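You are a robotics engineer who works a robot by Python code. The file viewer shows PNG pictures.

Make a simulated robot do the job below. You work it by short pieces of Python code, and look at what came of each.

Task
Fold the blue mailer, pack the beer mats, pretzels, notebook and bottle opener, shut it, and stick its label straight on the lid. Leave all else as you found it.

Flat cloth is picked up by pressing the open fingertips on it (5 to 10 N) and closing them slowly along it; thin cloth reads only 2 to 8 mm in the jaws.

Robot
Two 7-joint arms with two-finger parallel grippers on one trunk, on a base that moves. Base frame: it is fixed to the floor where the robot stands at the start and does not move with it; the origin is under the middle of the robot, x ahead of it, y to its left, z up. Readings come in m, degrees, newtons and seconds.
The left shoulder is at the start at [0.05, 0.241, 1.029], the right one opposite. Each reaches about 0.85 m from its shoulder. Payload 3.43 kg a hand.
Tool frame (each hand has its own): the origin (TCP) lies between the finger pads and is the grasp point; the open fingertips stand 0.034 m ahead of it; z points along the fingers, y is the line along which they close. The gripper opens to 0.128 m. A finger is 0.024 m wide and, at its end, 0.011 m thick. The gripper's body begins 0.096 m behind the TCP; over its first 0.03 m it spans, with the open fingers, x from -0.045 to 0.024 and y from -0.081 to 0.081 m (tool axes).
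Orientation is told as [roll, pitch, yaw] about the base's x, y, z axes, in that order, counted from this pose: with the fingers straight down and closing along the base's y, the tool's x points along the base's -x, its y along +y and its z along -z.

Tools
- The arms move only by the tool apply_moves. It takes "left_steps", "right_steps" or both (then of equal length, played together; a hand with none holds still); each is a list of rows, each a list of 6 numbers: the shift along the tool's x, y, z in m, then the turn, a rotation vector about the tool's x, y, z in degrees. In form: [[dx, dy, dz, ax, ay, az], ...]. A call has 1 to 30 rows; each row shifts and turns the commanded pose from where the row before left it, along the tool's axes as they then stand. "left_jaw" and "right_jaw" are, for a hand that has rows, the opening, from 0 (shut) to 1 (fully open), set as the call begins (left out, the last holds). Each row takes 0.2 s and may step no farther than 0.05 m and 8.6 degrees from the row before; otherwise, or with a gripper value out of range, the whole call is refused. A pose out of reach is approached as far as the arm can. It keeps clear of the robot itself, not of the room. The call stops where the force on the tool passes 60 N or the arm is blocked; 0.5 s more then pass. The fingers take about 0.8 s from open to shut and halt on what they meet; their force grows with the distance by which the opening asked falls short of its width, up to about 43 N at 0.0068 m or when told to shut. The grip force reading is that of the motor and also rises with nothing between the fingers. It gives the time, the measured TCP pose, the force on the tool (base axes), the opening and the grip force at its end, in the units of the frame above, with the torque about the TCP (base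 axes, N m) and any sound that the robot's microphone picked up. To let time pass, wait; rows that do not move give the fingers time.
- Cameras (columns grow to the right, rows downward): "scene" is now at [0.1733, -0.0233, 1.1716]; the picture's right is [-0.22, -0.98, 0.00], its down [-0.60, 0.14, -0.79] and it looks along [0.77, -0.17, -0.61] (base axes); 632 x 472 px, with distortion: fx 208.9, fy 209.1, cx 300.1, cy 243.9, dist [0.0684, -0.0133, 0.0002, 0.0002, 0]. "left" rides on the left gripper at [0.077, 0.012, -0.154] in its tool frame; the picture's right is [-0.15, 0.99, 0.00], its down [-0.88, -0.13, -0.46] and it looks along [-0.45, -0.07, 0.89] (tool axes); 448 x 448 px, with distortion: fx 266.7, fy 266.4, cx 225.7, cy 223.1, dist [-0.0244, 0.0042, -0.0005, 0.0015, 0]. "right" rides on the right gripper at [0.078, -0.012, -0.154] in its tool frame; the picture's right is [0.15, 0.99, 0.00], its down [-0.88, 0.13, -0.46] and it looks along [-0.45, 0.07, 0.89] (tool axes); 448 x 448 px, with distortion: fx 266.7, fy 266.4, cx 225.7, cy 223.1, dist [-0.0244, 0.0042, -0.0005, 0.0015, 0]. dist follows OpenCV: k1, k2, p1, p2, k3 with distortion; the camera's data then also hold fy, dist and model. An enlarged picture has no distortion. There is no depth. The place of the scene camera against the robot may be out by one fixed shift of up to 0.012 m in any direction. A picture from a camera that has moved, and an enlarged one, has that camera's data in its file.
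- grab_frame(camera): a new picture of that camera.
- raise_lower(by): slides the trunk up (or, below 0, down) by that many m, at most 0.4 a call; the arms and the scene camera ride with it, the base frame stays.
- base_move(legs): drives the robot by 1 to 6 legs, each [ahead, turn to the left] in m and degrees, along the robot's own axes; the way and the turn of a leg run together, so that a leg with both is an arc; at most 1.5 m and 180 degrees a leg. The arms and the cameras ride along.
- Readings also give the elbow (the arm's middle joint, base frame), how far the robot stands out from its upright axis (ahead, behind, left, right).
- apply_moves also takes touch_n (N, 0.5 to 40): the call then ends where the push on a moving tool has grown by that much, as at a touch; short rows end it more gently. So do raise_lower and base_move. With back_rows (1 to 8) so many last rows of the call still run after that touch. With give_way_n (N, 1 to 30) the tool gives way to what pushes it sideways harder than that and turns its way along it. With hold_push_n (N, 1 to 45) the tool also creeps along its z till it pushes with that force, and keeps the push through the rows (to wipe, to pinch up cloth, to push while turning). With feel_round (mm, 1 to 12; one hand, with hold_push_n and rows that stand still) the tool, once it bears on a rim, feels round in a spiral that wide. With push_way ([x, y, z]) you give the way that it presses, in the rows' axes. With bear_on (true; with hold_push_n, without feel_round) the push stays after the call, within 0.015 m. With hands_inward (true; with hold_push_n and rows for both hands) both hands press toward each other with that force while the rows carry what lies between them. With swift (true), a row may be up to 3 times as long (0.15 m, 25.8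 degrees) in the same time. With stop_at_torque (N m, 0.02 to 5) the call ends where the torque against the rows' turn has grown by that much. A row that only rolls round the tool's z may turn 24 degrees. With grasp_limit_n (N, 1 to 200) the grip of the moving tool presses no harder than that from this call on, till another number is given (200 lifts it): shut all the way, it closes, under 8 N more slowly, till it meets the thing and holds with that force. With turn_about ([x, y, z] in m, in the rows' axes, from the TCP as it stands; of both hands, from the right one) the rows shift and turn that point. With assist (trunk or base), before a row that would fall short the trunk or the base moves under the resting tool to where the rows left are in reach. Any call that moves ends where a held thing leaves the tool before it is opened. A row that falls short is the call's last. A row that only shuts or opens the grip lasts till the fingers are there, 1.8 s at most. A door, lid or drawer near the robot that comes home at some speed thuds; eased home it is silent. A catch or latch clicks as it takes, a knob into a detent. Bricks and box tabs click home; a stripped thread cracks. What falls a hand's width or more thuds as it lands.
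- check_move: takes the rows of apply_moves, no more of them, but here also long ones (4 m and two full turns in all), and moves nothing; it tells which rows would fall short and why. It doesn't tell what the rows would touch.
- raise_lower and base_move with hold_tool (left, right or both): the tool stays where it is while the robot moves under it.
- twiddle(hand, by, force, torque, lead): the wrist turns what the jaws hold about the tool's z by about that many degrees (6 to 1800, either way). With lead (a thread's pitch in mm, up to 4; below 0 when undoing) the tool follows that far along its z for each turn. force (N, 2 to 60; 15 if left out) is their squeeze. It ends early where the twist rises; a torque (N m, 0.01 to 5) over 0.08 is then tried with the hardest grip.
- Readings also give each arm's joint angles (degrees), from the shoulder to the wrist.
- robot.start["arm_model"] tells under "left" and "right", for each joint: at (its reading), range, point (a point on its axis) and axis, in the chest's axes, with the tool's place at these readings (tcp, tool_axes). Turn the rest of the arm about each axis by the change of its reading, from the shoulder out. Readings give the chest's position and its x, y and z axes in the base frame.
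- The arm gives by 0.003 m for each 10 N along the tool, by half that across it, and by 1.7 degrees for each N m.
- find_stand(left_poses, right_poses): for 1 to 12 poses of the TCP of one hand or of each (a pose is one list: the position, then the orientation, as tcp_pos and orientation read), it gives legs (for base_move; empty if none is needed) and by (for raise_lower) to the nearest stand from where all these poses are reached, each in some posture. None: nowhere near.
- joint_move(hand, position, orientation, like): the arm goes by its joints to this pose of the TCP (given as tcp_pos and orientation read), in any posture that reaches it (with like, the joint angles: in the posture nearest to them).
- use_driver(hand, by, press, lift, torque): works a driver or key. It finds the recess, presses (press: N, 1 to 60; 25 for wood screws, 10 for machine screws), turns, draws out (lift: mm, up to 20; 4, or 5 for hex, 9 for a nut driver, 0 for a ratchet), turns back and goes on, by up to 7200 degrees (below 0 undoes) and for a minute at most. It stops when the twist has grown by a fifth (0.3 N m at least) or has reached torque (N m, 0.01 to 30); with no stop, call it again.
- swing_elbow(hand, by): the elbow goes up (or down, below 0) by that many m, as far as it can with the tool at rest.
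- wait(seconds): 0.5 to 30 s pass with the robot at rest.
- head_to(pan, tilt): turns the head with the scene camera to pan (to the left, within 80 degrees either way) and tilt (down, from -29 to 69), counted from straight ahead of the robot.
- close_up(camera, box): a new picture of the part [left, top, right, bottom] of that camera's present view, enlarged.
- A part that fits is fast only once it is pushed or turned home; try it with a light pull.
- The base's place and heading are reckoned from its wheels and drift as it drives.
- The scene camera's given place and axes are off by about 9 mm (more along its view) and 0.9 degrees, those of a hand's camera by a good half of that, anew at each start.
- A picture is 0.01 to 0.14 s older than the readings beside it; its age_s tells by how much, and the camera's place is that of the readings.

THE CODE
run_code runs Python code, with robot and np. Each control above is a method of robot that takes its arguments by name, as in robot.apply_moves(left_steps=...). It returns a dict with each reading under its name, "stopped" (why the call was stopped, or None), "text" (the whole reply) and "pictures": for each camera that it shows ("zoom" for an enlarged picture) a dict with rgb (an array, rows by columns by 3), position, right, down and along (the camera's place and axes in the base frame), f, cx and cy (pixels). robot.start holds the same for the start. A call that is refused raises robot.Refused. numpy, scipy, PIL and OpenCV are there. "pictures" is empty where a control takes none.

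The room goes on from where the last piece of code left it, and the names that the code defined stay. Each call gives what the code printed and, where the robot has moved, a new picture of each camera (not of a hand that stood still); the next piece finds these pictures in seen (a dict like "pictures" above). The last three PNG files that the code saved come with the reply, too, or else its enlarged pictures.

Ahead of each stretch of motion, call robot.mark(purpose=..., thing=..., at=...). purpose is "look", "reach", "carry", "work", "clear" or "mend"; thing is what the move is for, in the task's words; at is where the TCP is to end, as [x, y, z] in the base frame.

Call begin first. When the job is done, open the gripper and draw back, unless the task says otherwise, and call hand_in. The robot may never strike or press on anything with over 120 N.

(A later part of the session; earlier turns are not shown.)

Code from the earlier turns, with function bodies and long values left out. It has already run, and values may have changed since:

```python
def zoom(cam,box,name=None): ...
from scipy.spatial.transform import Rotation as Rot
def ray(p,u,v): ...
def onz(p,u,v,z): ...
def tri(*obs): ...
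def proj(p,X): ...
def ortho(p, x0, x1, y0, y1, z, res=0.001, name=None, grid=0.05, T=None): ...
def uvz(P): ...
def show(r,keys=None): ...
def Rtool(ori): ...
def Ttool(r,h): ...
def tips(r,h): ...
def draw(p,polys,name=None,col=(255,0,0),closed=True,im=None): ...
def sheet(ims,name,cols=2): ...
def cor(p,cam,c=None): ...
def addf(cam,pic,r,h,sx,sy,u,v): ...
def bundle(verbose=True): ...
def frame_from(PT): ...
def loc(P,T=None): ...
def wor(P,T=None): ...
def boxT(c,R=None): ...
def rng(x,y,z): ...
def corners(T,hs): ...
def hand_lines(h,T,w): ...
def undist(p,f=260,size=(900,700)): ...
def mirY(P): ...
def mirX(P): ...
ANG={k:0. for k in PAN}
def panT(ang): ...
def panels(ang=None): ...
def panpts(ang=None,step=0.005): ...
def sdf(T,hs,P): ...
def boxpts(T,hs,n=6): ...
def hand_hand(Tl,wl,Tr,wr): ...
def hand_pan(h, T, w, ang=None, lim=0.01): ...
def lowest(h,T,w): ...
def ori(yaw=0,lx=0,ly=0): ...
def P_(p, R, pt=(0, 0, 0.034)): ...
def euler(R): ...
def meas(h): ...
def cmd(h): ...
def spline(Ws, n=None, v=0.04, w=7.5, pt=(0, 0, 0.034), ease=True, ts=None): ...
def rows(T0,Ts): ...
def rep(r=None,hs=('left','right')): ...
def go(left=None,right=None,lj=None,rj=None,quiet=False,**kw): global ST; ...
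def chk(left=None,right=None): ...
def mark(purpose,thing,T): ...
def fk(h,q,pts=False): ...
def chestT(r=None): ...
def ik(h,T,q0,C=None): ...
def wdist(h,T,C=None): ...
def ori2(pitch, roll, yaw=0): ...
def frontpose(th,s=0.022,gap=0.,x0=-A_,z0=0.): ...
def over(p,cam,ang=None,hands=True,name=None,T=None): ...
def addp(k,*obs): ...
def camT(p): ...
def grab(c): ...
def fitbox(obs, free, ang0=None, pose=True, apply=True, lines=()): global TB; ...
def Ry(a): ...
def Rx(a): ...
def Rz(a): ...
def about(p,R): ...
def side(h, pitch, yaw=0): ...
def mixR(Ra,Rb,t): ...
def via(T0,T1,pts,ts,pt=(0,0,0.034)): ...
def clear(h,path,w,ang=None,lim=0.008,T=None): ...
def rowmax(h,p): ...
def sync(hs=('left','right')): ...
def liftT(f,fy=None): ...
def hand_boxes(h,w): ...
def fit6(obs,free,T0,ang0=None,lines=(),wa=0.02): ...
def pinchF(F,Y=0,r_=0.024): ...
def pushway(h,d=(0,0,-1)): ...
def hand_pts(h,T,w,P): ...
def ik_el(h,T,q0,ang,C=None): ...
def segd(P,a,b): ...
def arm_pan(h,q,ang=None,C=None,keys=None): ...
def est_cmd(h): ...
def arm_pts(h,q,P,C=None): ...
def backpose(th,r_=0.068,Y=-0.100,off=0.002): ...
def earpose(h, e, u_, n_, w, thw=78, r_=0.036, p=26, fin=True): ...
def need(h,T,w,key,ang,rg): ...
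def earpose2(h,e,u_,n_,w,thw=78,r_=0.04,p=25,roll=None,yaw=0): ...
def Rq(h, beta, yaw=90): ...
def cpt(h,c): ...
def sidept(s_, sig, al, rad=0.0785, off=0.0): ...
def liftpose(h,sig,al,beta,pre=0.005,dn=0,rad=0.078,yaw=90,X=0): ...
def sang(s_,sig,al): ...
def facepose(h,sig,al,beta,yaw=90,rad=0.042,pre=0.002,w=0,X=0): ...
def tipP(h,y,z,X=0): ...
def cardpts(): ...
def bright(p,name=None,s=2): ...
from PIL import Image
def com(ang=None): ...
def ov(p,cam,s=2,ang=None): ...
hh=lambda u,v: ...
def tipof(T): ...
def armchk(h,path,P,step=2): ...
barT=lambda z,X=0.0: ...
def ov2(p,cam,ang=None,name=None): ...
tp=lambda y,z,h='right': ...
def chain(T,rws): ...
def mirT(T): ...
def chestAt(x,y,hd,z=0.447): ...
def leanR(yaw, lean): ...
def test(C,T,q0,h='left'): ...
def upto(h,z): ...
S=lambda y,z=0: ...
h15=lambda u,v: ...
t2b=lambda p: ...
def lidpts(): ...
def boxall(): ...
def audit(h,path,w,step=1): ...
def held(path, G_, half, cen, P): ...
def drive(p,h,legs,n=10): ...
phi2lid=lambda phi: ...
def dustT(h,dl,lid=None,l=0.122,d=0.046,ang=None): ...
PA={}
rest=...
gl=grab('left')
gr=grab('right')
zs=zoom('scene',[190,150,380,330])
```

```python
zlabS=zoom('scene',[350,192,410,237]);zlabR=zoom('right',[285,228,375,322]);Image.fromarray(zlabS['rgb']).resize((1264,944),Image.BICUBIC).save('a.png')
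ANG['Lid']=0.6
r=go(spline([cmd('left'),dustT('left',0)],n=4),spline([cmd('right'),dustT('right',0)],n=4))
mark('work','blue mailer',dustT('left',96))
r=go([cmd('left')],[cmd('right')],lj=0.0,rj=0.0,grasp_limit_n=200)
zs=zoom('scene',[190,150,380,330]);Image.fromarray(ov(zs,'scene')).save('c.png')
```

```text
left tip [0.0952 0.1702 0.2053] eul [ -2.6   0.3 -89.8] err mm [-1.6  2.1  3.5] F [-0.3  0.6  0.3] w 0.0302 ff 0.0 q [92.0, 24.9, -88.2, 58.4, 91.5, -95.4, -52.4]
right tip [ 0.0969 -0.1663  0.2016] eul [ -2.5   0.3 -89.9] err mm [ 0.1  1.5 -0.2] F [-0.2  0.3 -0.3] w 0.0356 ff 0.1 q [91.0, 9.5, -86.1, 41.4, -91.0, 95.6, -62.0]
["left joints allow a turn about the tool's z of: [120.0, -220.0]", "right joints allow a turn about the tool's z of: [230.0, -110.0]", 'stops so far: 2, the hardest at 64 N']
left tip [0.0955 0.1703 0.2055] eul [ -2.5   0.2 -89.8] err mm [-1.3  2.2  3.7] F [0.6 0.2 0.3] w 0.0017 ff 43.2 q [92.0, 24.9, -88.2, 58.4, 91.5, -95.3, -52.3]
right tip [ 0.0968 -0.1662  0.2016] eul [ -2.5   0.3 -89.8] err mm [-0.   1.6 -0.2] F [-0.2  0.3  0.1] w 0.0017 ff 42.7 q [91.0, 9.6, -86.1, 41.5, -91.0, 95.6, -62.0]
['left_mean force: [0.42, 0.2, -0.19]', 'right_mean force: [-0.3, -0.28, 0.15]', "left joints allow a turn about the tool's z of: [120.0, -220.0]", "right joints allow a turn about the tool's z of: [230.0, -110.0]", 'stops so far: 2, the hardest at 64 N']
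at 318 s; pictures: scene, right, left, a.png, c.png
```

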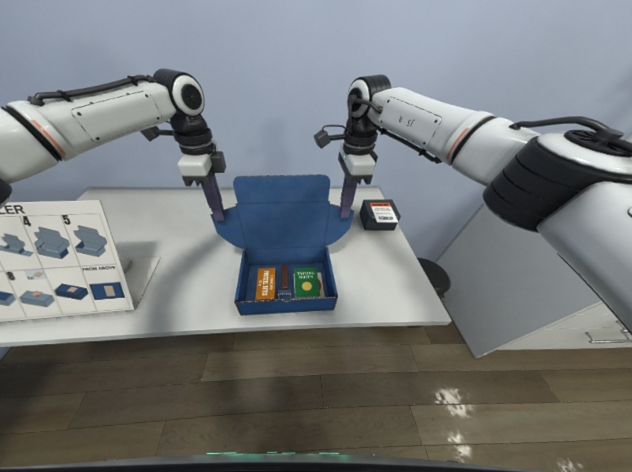

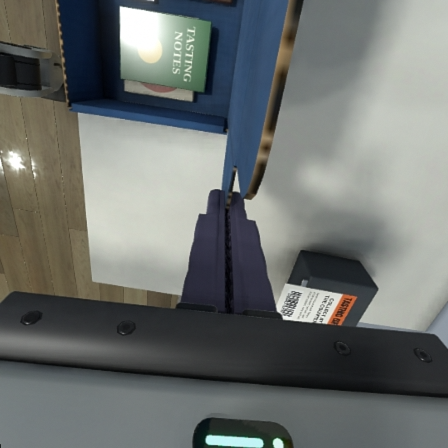

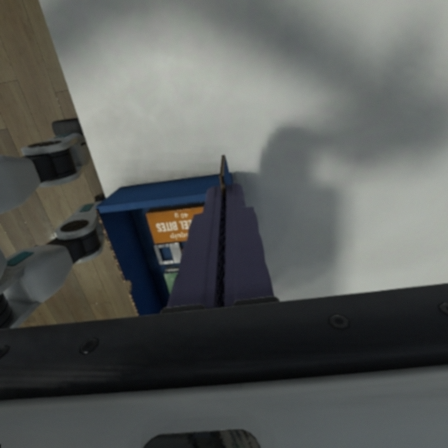

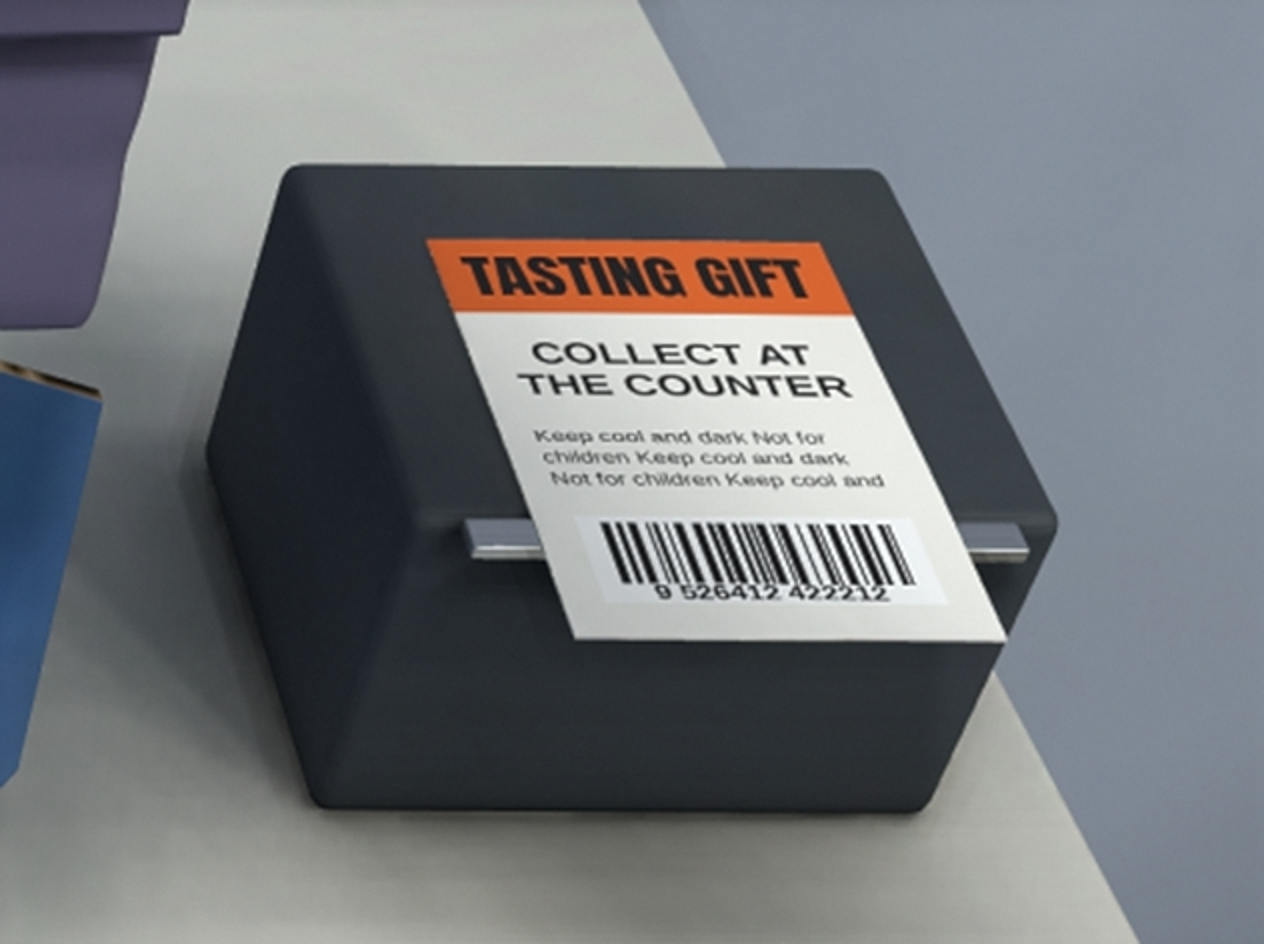

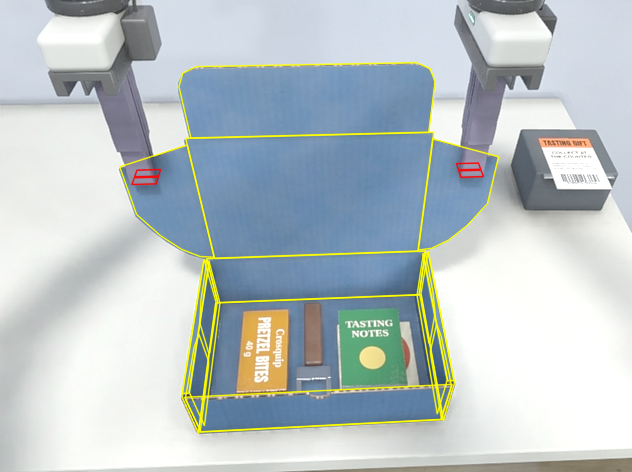

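```python
GP={'left':dict(l=0.124,d=0.047),'right':dict(l=0.122,d=0.045)}
def easev(a,b,n):
    w=np.ones(n);w[0]=w[-1]=0.45;w[1]=w[-2]=0.85;return a+(b-a)*np.cumsum(w)/w.sum()
P2={h:[dustT(h,a,**GP[h]) for a in easev(0,96,15)] for h in GP}
r=go(P2['left'],P2['right'])
ANG.update(DL=96,DR=96)
print(r['left_moment'],r['right_moment'])
gl=grab('left');gr=grab('right');ov2(gl,'left',None,'a.png');ov2(gr,'right',None,'b.png')
zs=zoom('scene',[190,150,380,330]);sheet([ov(zs,'scene'),bright(zs)],'c.png')
```

```text
left tip [0.0496 0.1159 0.2078] eul [0.3 2.9 5.9] err mm [-0.4 -1.2  1.9] F [ 0.4 -1.3  0.9] w 0.0017 ff 43.0 q [91.4, 25.0, -87.1, 71.9, 92.4, -95.5, 56.7]
right tip [ 0.0525 -0.1183  0.2041] eul [  0.2  -2.3 174.1] err mm [ 0.2 -1.1  0.3] F [ 0.2  1.4 -3.2] w 0.0017 ff 43.4 q [90.3, 12.6, -85.5, 59.5, -90.4, 95.9, 49.2]
["left joints allow a turn about the tool's z of: [230.0, -110.0]", "right joints allow a turn about the tool's z of: [120.0, -220.0]", 'stops so far: 2, the hardest at 64 N']
[-0.04, 0.1, -0.15] [-0.01, -0.06, 0.17]
at 321 s; pictures: scene, right, left, a.png, b.png, c.png
```

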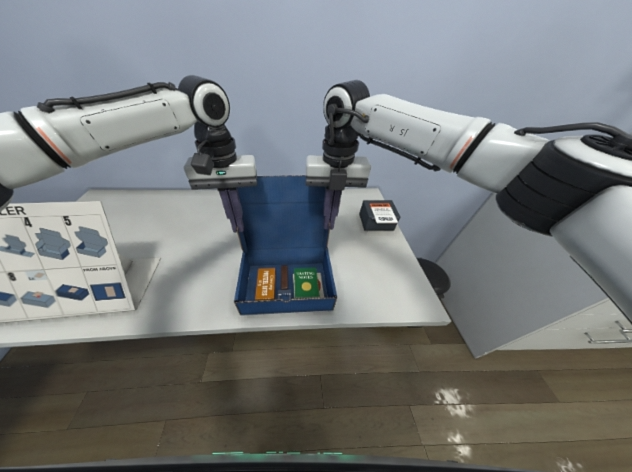

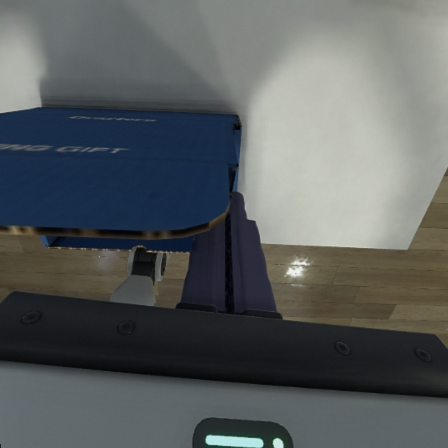

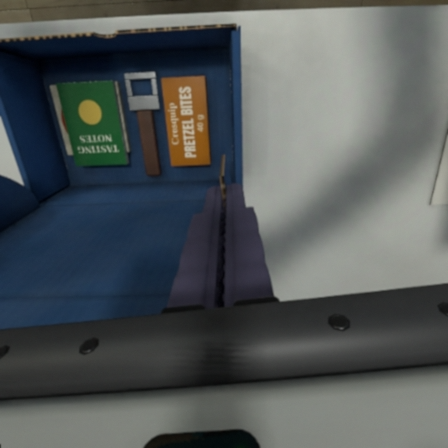

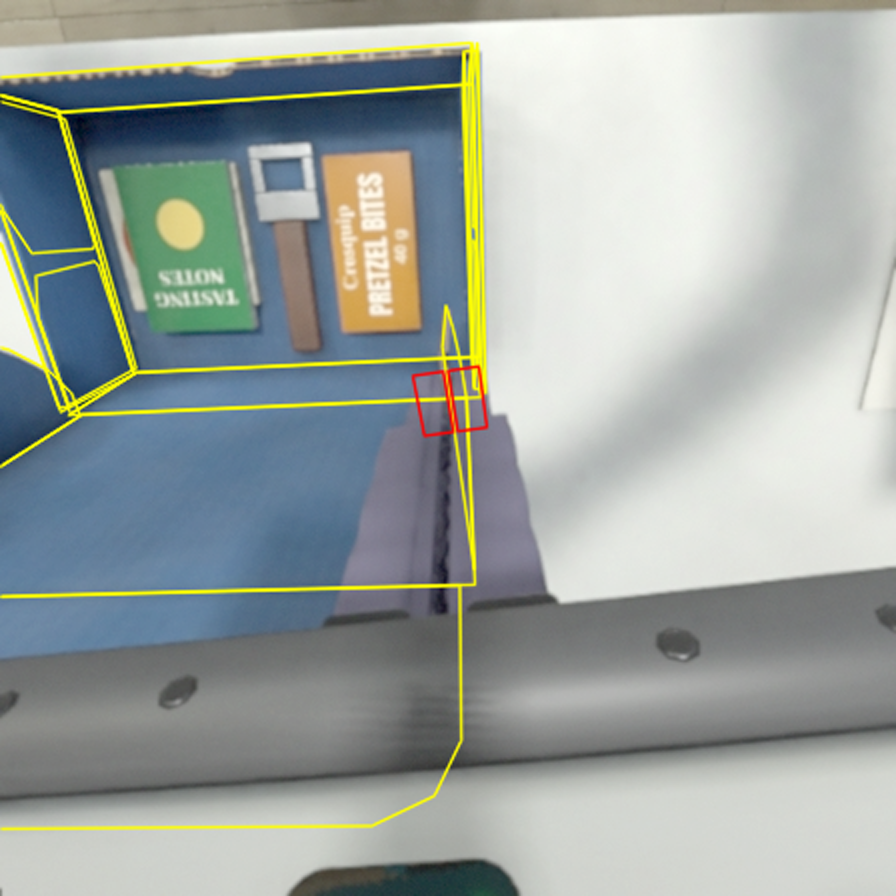

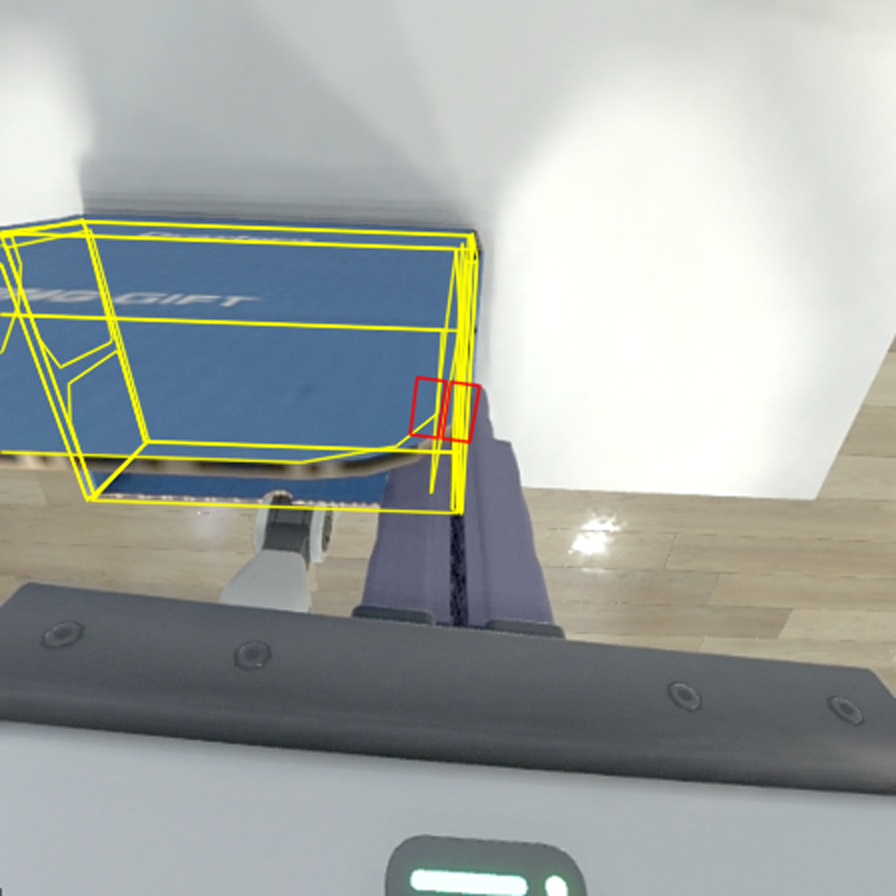

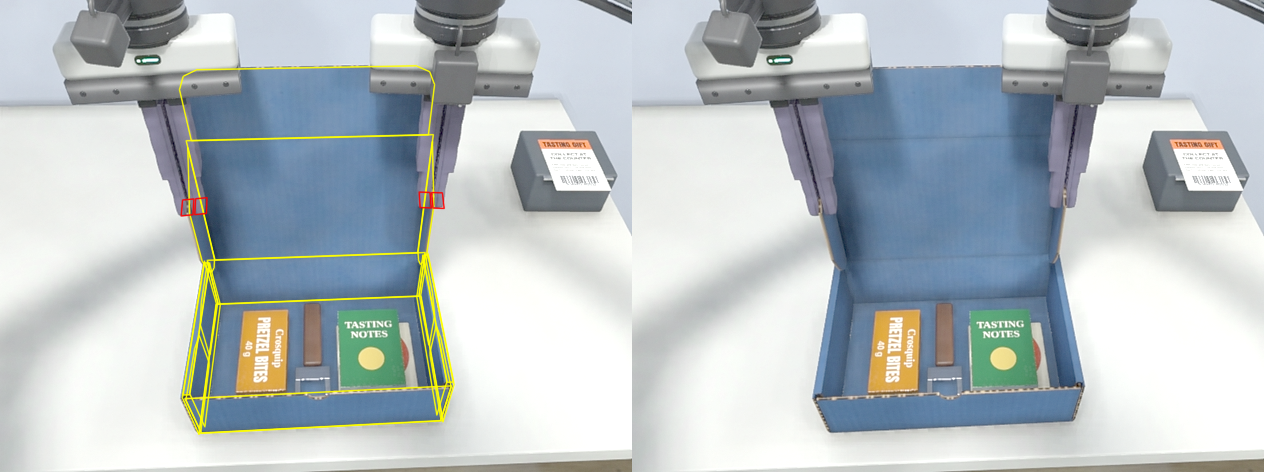

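```python
phi0=180-ANG['B']-ANG['Lid'];B0=ANG['B']
def Bof(p):return B0+(90-B0)*np.clip((phi0-p)/20,0,1)
def lidT(h,p,dl=96):return dustT(h,dl,180-p-Bof(p),ang={'B':Bof(p)},**GP[h])
P3={h:[lidT(h,p) for p in easev(phi0,60,9)] for h in GP}
mark('work','blue mailer',lidT('left',32))
r=go(P3['left'],P3['right'])
ANG.update(B=90,Lid=30)
print(r['left_moment'],r['right_moment'])
gl=grab('left');gr=grab('right');ov2(gl,'left',None,'a.png');ov2(gr,'right',None,'b.png')
zs=zoom('scene',[190,150,380,330]);sheet([ov(zs,'scene'),bright(zs)],'c.png')
```

```text
left tip [-0.0168  0.116   0.1651] eul [ -3.2 -29.6   7. ] err mm [-0.9 -1.2  1.1] F [-0.2 -1.7 -2.1] w 0.0017 ff 42.9 q [87.4, 41.1, -97.1, 124.8, 53.5, -83.9, 97.4]
right tip [-0.013  -0.1168  0.1641] eul [ -3.2  30.  173.7] err mm [0.  0.5 0.7] F [0.6 1.8 2.1] w 0.0017 ff 42.9 q [86.2, 33.1, -95.6, 117.9, -126.6, 81.1, 90.8]
["left joints allow a turn about the tool's z of: [290.0, -110.0]", "right joints allow a turn about the tool's z of: [120.0, -290.0]", 'stops so far: 2, the hardest at 64 N']
[-0.02, 0.23, -0.2] [-0.02, -0.03, 0.13]
at 324 s; pictures: scene, right, left, a.png, b.png, c.png
```

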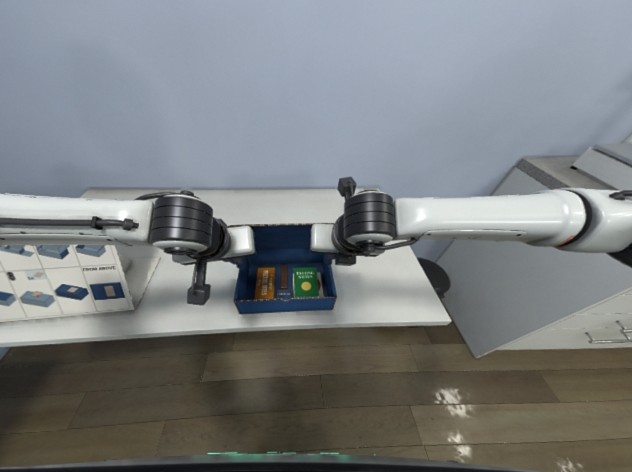

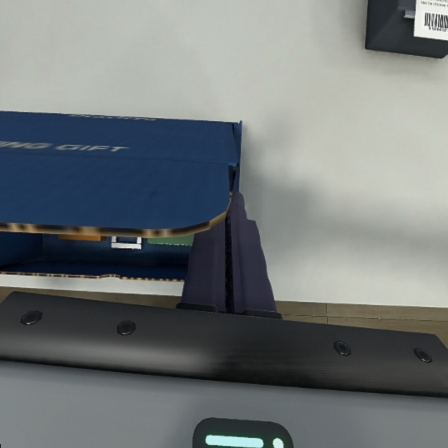

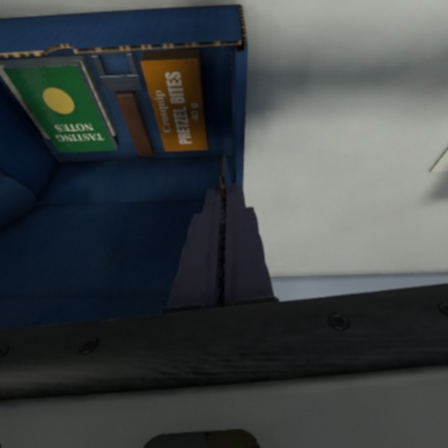

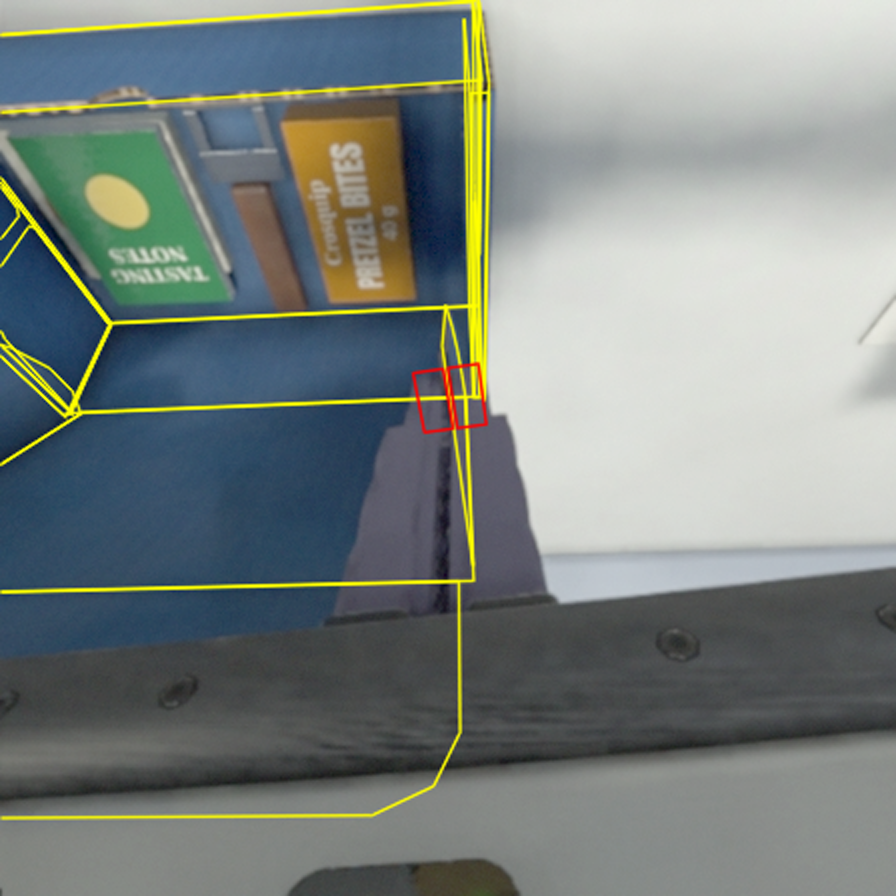

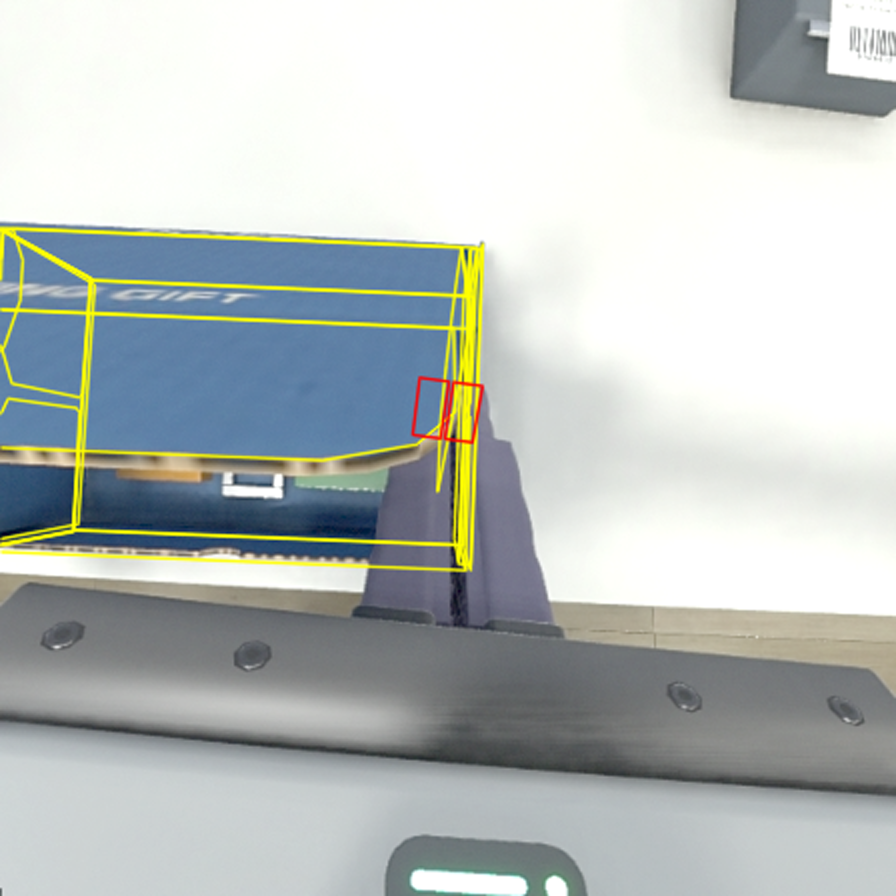

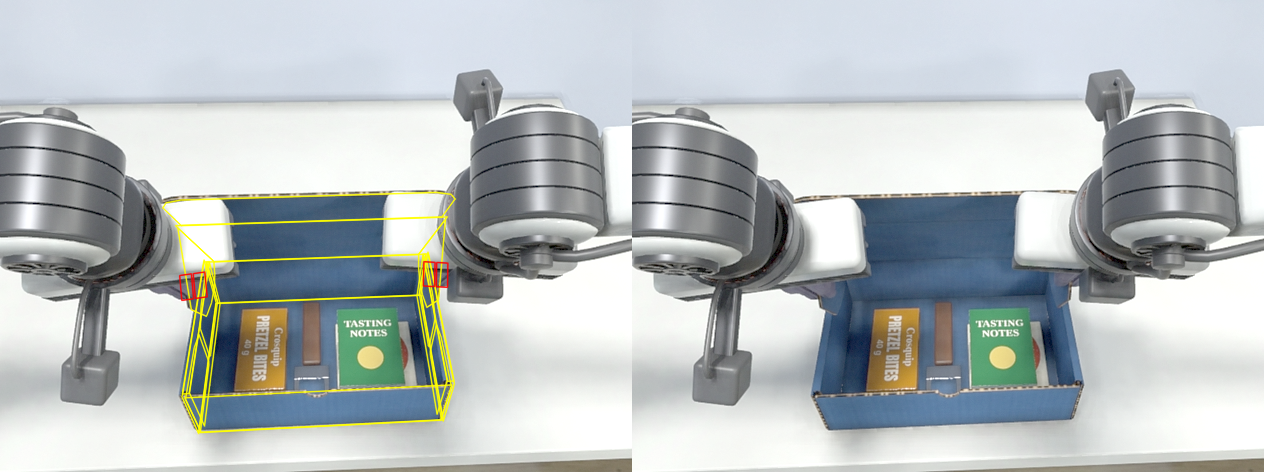

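```python
P3={h:[lidT(h,p) for p in easev(60,32,8)] for h in GP}
t_=chk(P3['left']+[P3['left'][-1]@boxT((0,0,-0.045),np.eye(3))],P3['right']+[P3['right'][-1]@boxT((0,0,-0.045),np.eye(3))]);print(t_)
if 'every row' in t_:
    r=go(P3['left'],P3['right']);ANG.update(Lid=58)
    print(r['left_moment'],r['right_moment'])
    gl=grab('left');gr=grab('right');ov2(gl,'left',None,'a.png');ov2(gr,'right',None,'b.png')
```

```text
every row is in reach
left tip [-0.0436  0.1179  0.1089] eul [ -9.  -57.3  11.1] err mm [-0.3  0.6  2.9] F [ 0.6  2.  -2. ] w 0.0017 ff 43.2 q [70.5, 34.2, -119.6, 131.6, -3.1, -98.8, 121.9]
right tip [-0.041  -0.1166  0.1083] eul [ -9.5  57.5 168.7] err mm [-0.5  0.7  1.5] F [ 0.6 -1.8  1.6] w 0.0017 ff 42.9 q [99.7, 4.5, -147.1, 126.9, -164.6, 87.0, 155.4]
["left joints allow a turn about the tool's z of: [320.0, -120.0]", "right joints allow a turn about the tool's z of: [0.0, 0.0]", 'stops so far: 2, the hardest at 64 N']
[-0.18, 0.18, -0.1] [0.08, -0.01, 0.12]
at 326 s; pictures: scene, right, left, a.png, b.png
```

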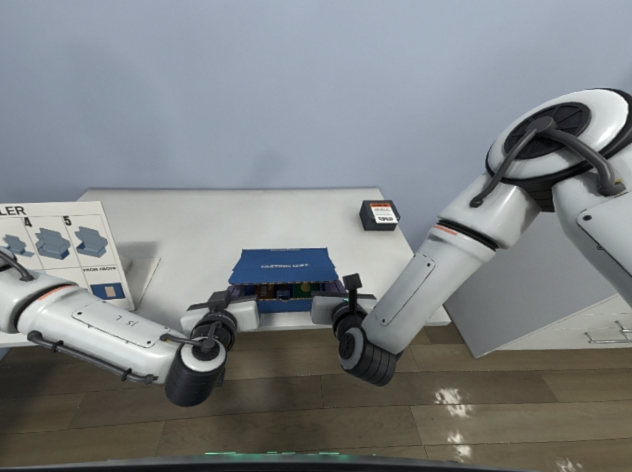

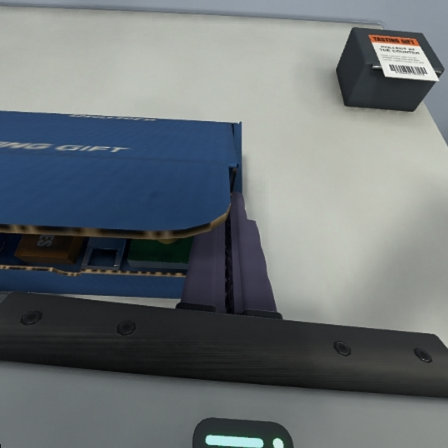

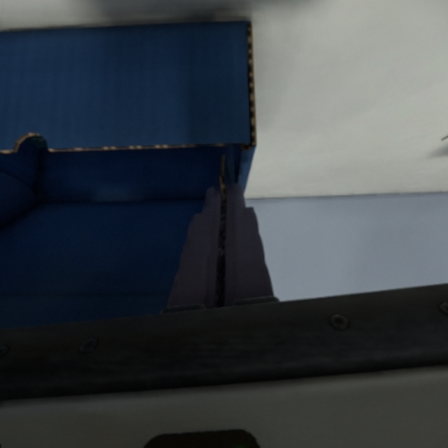

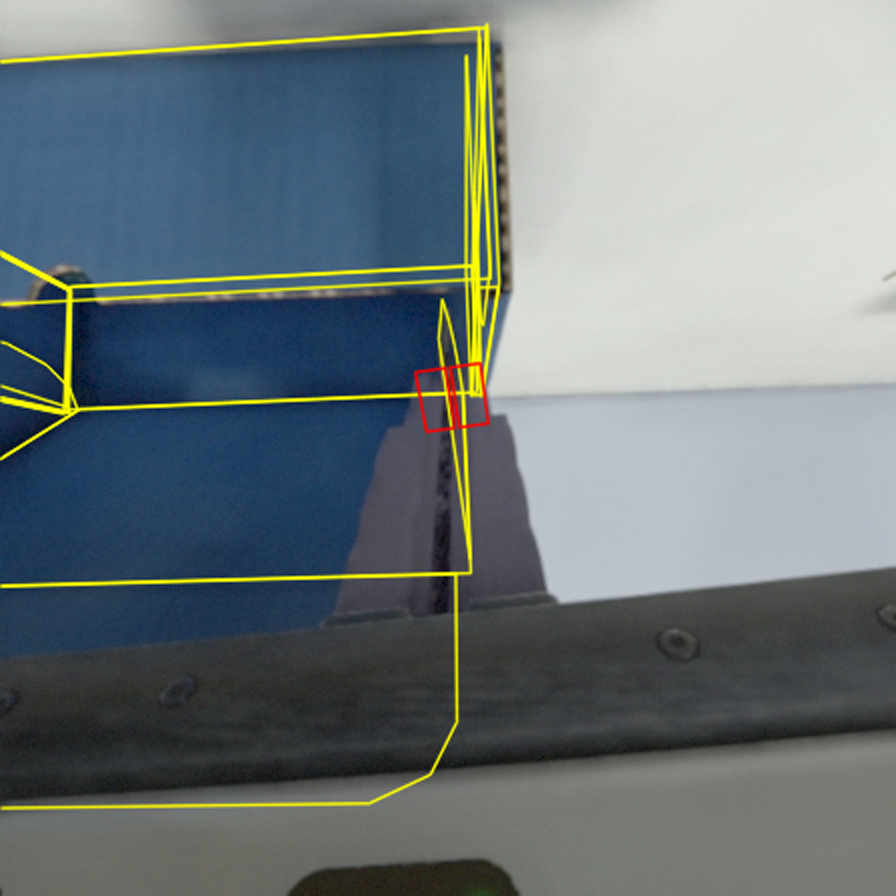

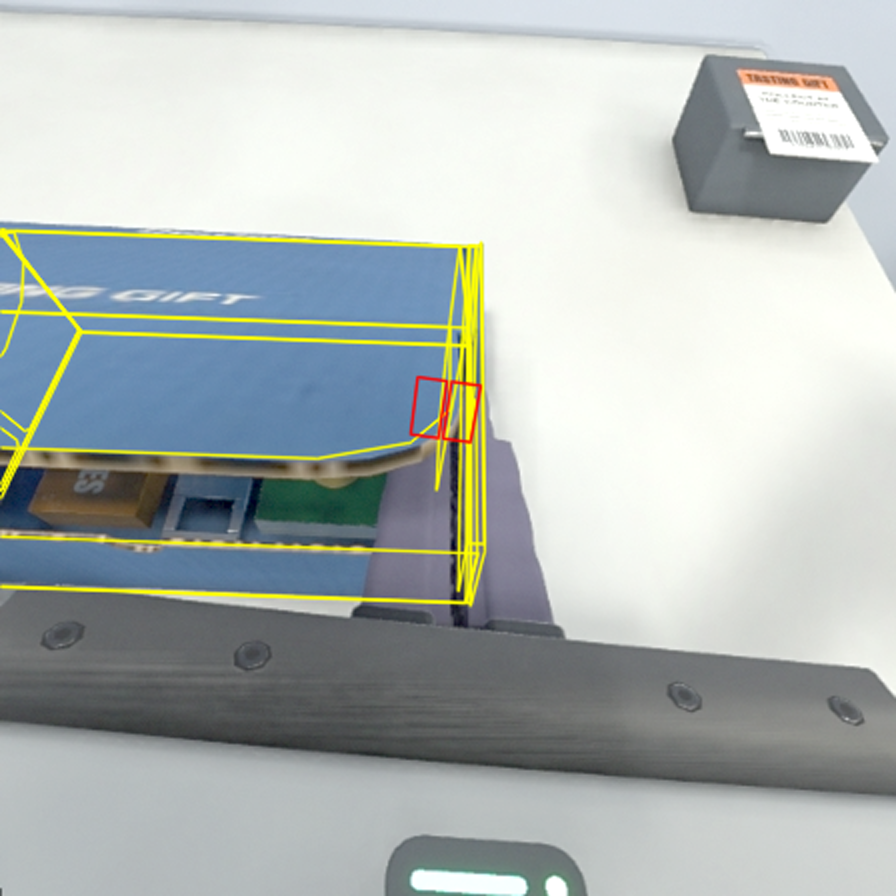

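```python
zlabR2=zoom('right',[330,15,448,120])
def lidF(phi,B=None):
    B=ANG['B'] if B is None else B
    return S(0,-0.00125)@panT({**ANG,'B':B,'Lid':180-phi-B})['Lid']
def tuckF(phi,tau,B=None):
    B=ANG['B'] if B is None else B
    return S(0,-0.00125)@panT({**ANG,'B':B,'Lid':180-phi-B,'T':tau})['T']
def tuckT(phi,tau,s=0.042,y=-0.09,cam=-1,B=None,off=0):
    z=np.array([0,1.,0]);x=np.array([cam*1.,0,0])
    return tuckF(phi,tau,B)@P_((0.337+s,y,off),np.stack([x,np.cross(z,x),z],1))
def lidp(phi,l,y,d):return wor((0.168+l,y,d),lidF(phi))
cr,cl=cmd('right'),cmd('left')
back=lambda T,d:T@boxT((0,0,-d),np.eye(3))
PRE=tuckT(36,0,y=-0.15)
print(tipof(PRE).round(3),np.degrees(Rot.from_matrix(cr[:3,:3].T@PRE[:3,:3]).magnitude()))
Wr=[cr,back(cr,0.038)]+via(cr,PRE,[lidp(33,0.178,-0.15,0.043),lidp(34,0.195,-0.175,0.025),lidp(35,0.208,-0.17,0.006)],[0.12,0.42,0.8])[1:]
HL=P_(lidp(36,0.145,0.02,-0.03),ori(0,-8,0))
Wl=[cl,back(cl,0.038)]+via(cl,HL,[lidp(33,0.172,0.155,0.04),lidp(34,0.165,0.178,0.0),lidp(35,0.155,0.15,-0.045),lidp(36,0.148,0.07,-0.042)],[0.08,0.35,0.65,0.9])[1:]
pr=spline(Wr,n=22);pl=spline(Wl,n=22)
print(np.linalg.norm(np.array(rows(cr,pr))[:,3:],axis=1).max(),tipof(HL).round(3))
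for ph in(32,42):
    a_={'Lid':90-ph,'DL':92,'DR':92};print(ph,clear('right',pr[4:],0.024,a_,lim=0.012),clear('left',pl[4:],0.024,a_,lim=0.012))
print(chk(pl,pr));audit('right',pr,0.024);audit('left',pl,0.024)
nxt=[tuckT(34,0),tuckT(33,35),tuckT(32,70),tuckT(30,102),tuckT(20,102)]
print(chk(None,pr+nxt));audit('right',pr+nxt,0.002,2)
```

```text
[-0.084 -0.15   0.204] 118.85209585713405
6.115393002773512 [-0.013  0.02   0.19 ]
32 {} {}
42 {} {'Lid': (0.0046, 'tip+', 17)}
left hand would fall short: row 6, 7, 8 (row 6: joint 4 at its end (1 is at the shoulder); short by 0.014 m and 3.0 degrees; another posture of the arm reaches the last pose; with assist the robot looks for a place from which the rows are in reach)
right hand would fall short: row 3, 4, 5, 6, 7, 8, 9 (row 3: joint 3, 5 at its end (1 is at the shoulder); short by 0.01 m and 3.0 degrees; another posture of the arm reaches the last pose; with assist the robot looks for a place from which the rows are in reach)
arm-card 0.561 arm-lid 0.067 hand-card 0.520 hand-lid 0.012 wd 0.230..0.495 ikerr 16.2 q end [ 25.  46. -34.  80. -37.  79.  28.]
arm-card 0.222 arm-lid 0.063 hand-card 0.245 hand-lid 0.012 wd 0.217..0.449 ikerr 8.8 q end [  66.   12.  -57.   93.   57. -113.   68.]
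right hand would fall short: row 3, 4, 5, 6, 7, 8, 9, 10, 11, 12, 13, 14, 15, 16, 17 (row 3: joint 3, 5 at its end (1 is at the shoulder); short by 0.01 m and 3.0 degrees; another posture of the arm reaches the last pose; with assist the robot looks for a place from which the rows are in reach)
arm-card 0.561 arm-lid 0.067 hand-card 0.520 hand-lid -0.005 wd 0.230..0.544 ikerr 8.0 q end [ 19.  21. -16.  62. -65.  90. -95.]
at 326 s; pictures: scene, 536_zoom.png
```

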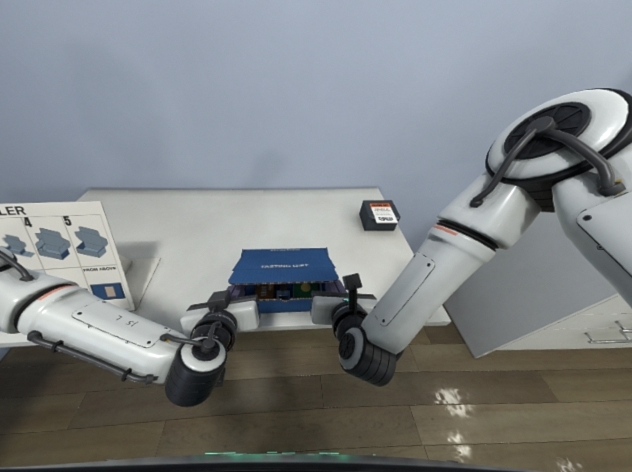

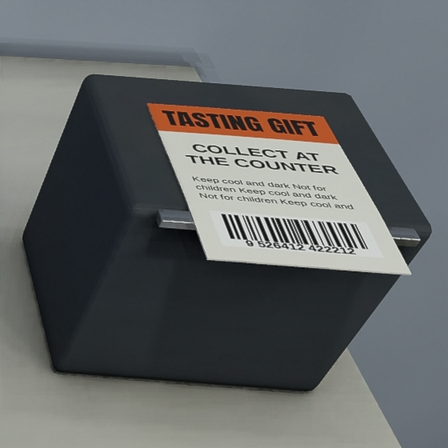

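```python
Lf=lidF(33);nL=-Lf[:3,2];eL=Lf[:3,0]   # outer normal, direction away from the hinge
def rotv(ax,a):return Rot.from_rotvec(np.array(ax)*np.radians(a)).as_matrix()
def Rr(yaw,roll):  # swing about the lid normal (wrist outward), then roll about the fingers
    R=rotv(nL,yaw)@cr[:3,:3];return R@rotv((0,0,1),roll)
for sy in(1,-1):print(sy,(tipof(cr)-0.27*Rr(sy*40,0)[:,2]).round(3))
for sy in(1,-1):
  for sr in(1,-1):print(sy,sr,round(np.degrees(Rot.from_matrix(Rr(sy*96,sr*90).T@PRE[:3,:3]).magnitude())))
```

```text
1 [-0.216 -0.291  0.215]
-1 [-0.216  0.056  0.215]
1 1 7
1 -1 177
-1 1 174
-1 -1 179
at 326 s; pictures: none, as the robot has not moved
```

```python
def mkR(y0,y1):
    return [cr,P_(lidp(33,0.143,-0.119,0.046),Rr(y0,0)),P_(lidp(33,0.168,-0.126,0.046),Rr(y1,0)),P_(lidp(33,0.188,-0.152,0.042),Rr(y1+22,10)),P_(lidp(34,0.202,-0.168,0.022),Rr(76,48)),P_(lidp(35,0.21,-0.162,0.004),Rr(90,78)),PRE]
for y0,y1 in((0,5),(5,15),(9,26)):
    pr=spline(mkR(y0,y1),n=22);a_={'Lid':57,'DL':92,'DR':92}
    print(y0,y1,np.linalg.norm(np.array(rows(cr,pr))[:,3:],axis=1).max().round(1),clear('right',pr[4:],0.024,a_,lim=0.012),chk(None,pr+nxt))
def Rl(yaw,up):return rotv((0,1,0),up)@rotv(nL,yaw)@cl[:3,:3]
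print((tipof(cl)-0.27*Rl(10,0)[:,2]).round(3),(tipof(cl)-0.27*Rl(0,10)[:,2]).round(3))
HL=P_(lidp(36,0.145,0.02,-0.032),ori(0,-12,0))
Wl=[cl,P_(lidp(33,0.158,0.121,0.046),Rl(1,0)),P_(lidp(33,0.163,0.158,0.044),Rl(8,1)),P_(lidp(33,0.135,0.185,0.022),Rl(6,10)),P_(lidp(34,0.125,0.175,-0.025),Rl(3,24)),P_(lidp(35,0.132,0.12,-0.048),ori(3,-22,0)),HL]
pl=spline(Wl,n=22)
for ph in(32,42):print(ph,clear('left',pl[4:],0.024,{'Lid':90-ph,'DL':92,'DR':92},lim=0.012))
print(chk(pl));o=audit('left',pl,0.024);print(o[:,4])
```

```text
0 5 6.7 {} right hand would fall short: row 2, 3, 4, 5, 6, 7, 8, 9, 10, 11, 12, 13, 14, 15, 16, 17, 18, 19, 20, 21, 22, 23, 24, 25, 26, 27 (row 2: joint 3, 5 at its end (1 is at the shoulder); short by 0.027 m and 4.0 degrees; another posture of the arm reaches the last pose; with assist the robot looks for a place from which the rows are in reach)
5 15 6.6 {} right hand would fall short: row 1, 2, 3, 4, 5, 6, 7, 8, 9, 10, 11, 12, 13, 14, 15, 16, 17, 18, 19, 20, 21, 22, 23 (row 1: joint 3, 5 at its end (1 is at the shoulder); short by 0.014 m and 3.0 degrees; another posture of the arm reaches the last pose; with assist the robot looks for a place from which the rows are in reach)
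9 26 6.8 {} right hand would fall short: row 1, 2, 3, 4, 5, 6, 7, 8, 9, 10, 11, 12, 13, 14, 15, 16, 17, 18, 19, 20, 21, 22, 23 (row 1: joint 3, 5 at its end (1 is at the shoulder); short by 0.009 m and 3.0 degrees; another posture of the arm reaches the last pose; with assist the robot looks for a place from which the rows are in reach)
[-0.269  0.07   0.247] [-0.244  0.117  0.287]
32 {}
42 {'T': (0.0076, 'body', 4), 'Lid': (0.0062, 'tip-', 17)}
every row is in reach
arm-card 0.232 arm-lid 0.063 hand-card 0.230 hand-lid 0.009 wd 0.248..0.434 ikerr 0.0 q end [  77.   18.  -73.   97.   67. -102.   76.]
[0.2813 0.2668 0.2606 0.2565 0.2522 0.2481 0.2537 0.2617 0.2704 0.2808 0.2929 0.3056 0.3201 0.3373 0.3555 0.3712 0.3834 0.3954 0.4072 0.4189 0.4288
 0.434 ]
at 326 s; pictures: scene
```

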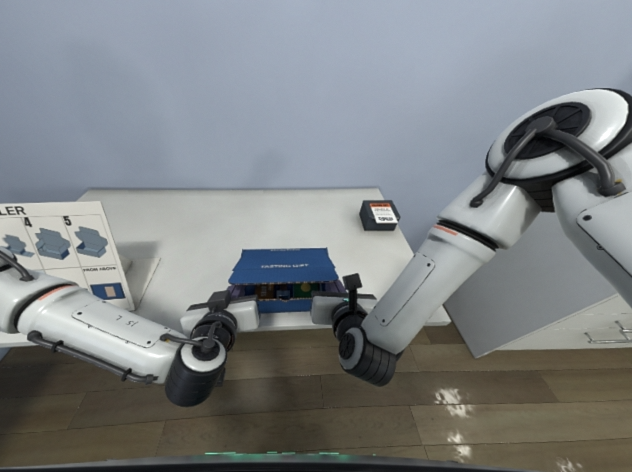

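```python
def Rr2(yaw,up):return rotv((0,1,0),up)@rotv(nL,yaw)@cr[:3,:3]
best=None
for upm,fr in((28,0.0),(30,0.15),(38,0.15),(45,0.1),(45,0.3)):
    Rm=Rr2(-2,upm)
    W=[cr,P_(lidp(33,0.158,-0.121,0.046),Rr2(-1,0.5)),P_(lidp(33,0.163,-0.156,0.044),Rr2(-8,2)),P_(lidp(33,0.145,-0.185,0.028),Rr2(-6,13)),P_(lidp(34,0.155,-0.195,0.012),mixR(Rm,PRE[:3,:3],fr)),P_(lidp(35,0.19,-0.185,0.004),mixR(Rm,PRE[:3,:3],0.62)),PRE]
    p_=spline(W,w=8,v=0.03);a_={'Lid':57,'DL':92,'DR':92}
    t_=chk(None,p_[:26]+nxt[1:])
    print(upm,fr,len(p_),clear('right',p_[4:],0.024,a_,lim=0.012),t_[:170])
    if 'every row' in t_ and best is None:best=(W,p_)
```

```text
28 0.0 21 {} every row is in reach
30 0.15 21 {} every row is in reach
38 0.15 21 {} every row is in reach
45 0.1 22 {} every row is in reach
45 0.3 21 {} every row is in reach
at 326 s; pictures: scene
```

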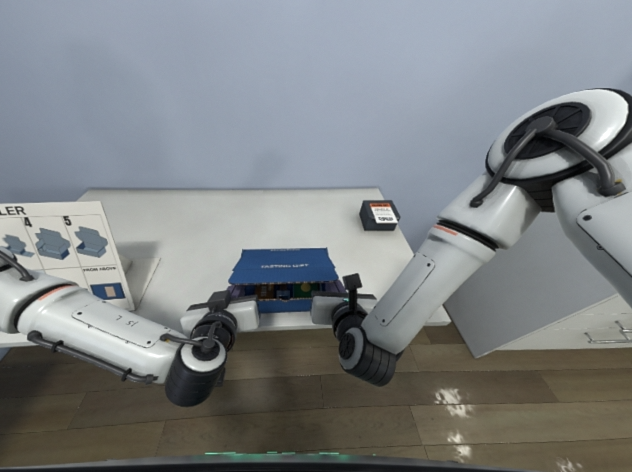

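```python
mark('clear','blue mailer',back(cmd('left'),0.036))
r=go([cmd('left')],[cmd('right')],lj=0.024,rj=0.024)
ANG.update(DL=90,DR=90,Lid=57)
gl=grab('left');gr=grab('right');ov2(gl,'left',None,'a.png');ov2(gr,'right',None,'b.png')
zs=zoom('scene',[215,225,355,330]);sheet([ov(zs,'scene'),bright(zs)],'c.png')
```

```text
left tip [-0.0435  0.1174  0.1094] eul [ -9.3 -57.8  11.3] err mm [-0.3  0.2  3.2] F [0.4 0.3 0.8] w 0.024 ff 0.0 q [70.4, 34.1, -119.8, 131.5, -3.7, -99.1, 122.1]
right tip [-0.0404 -0.1155  0.1078] eul [ -9.5  57.5 168.6] err mm [0.1 1.9 1. ] F [1.5 0.  0.3] w 0.0239 ff 0.1 q [99.6, 4.4, -146.9, 126.8, -164.4, 87.0, 155.3]
['left_mean force: [-0.09, 0.61, -0.5]', 'right_mean force: [0.21, -0.48, 0.37]', "left joints allow a turn about the tool's z of: [320.0, -120.0]", "right joints allow a turn about the tool's z of: [0.0, 0.0]", 'stops so far: 2, the hardest at 64 N']
at 327 s; pictures: scene, right, left, a.png, b.png, c.png
```

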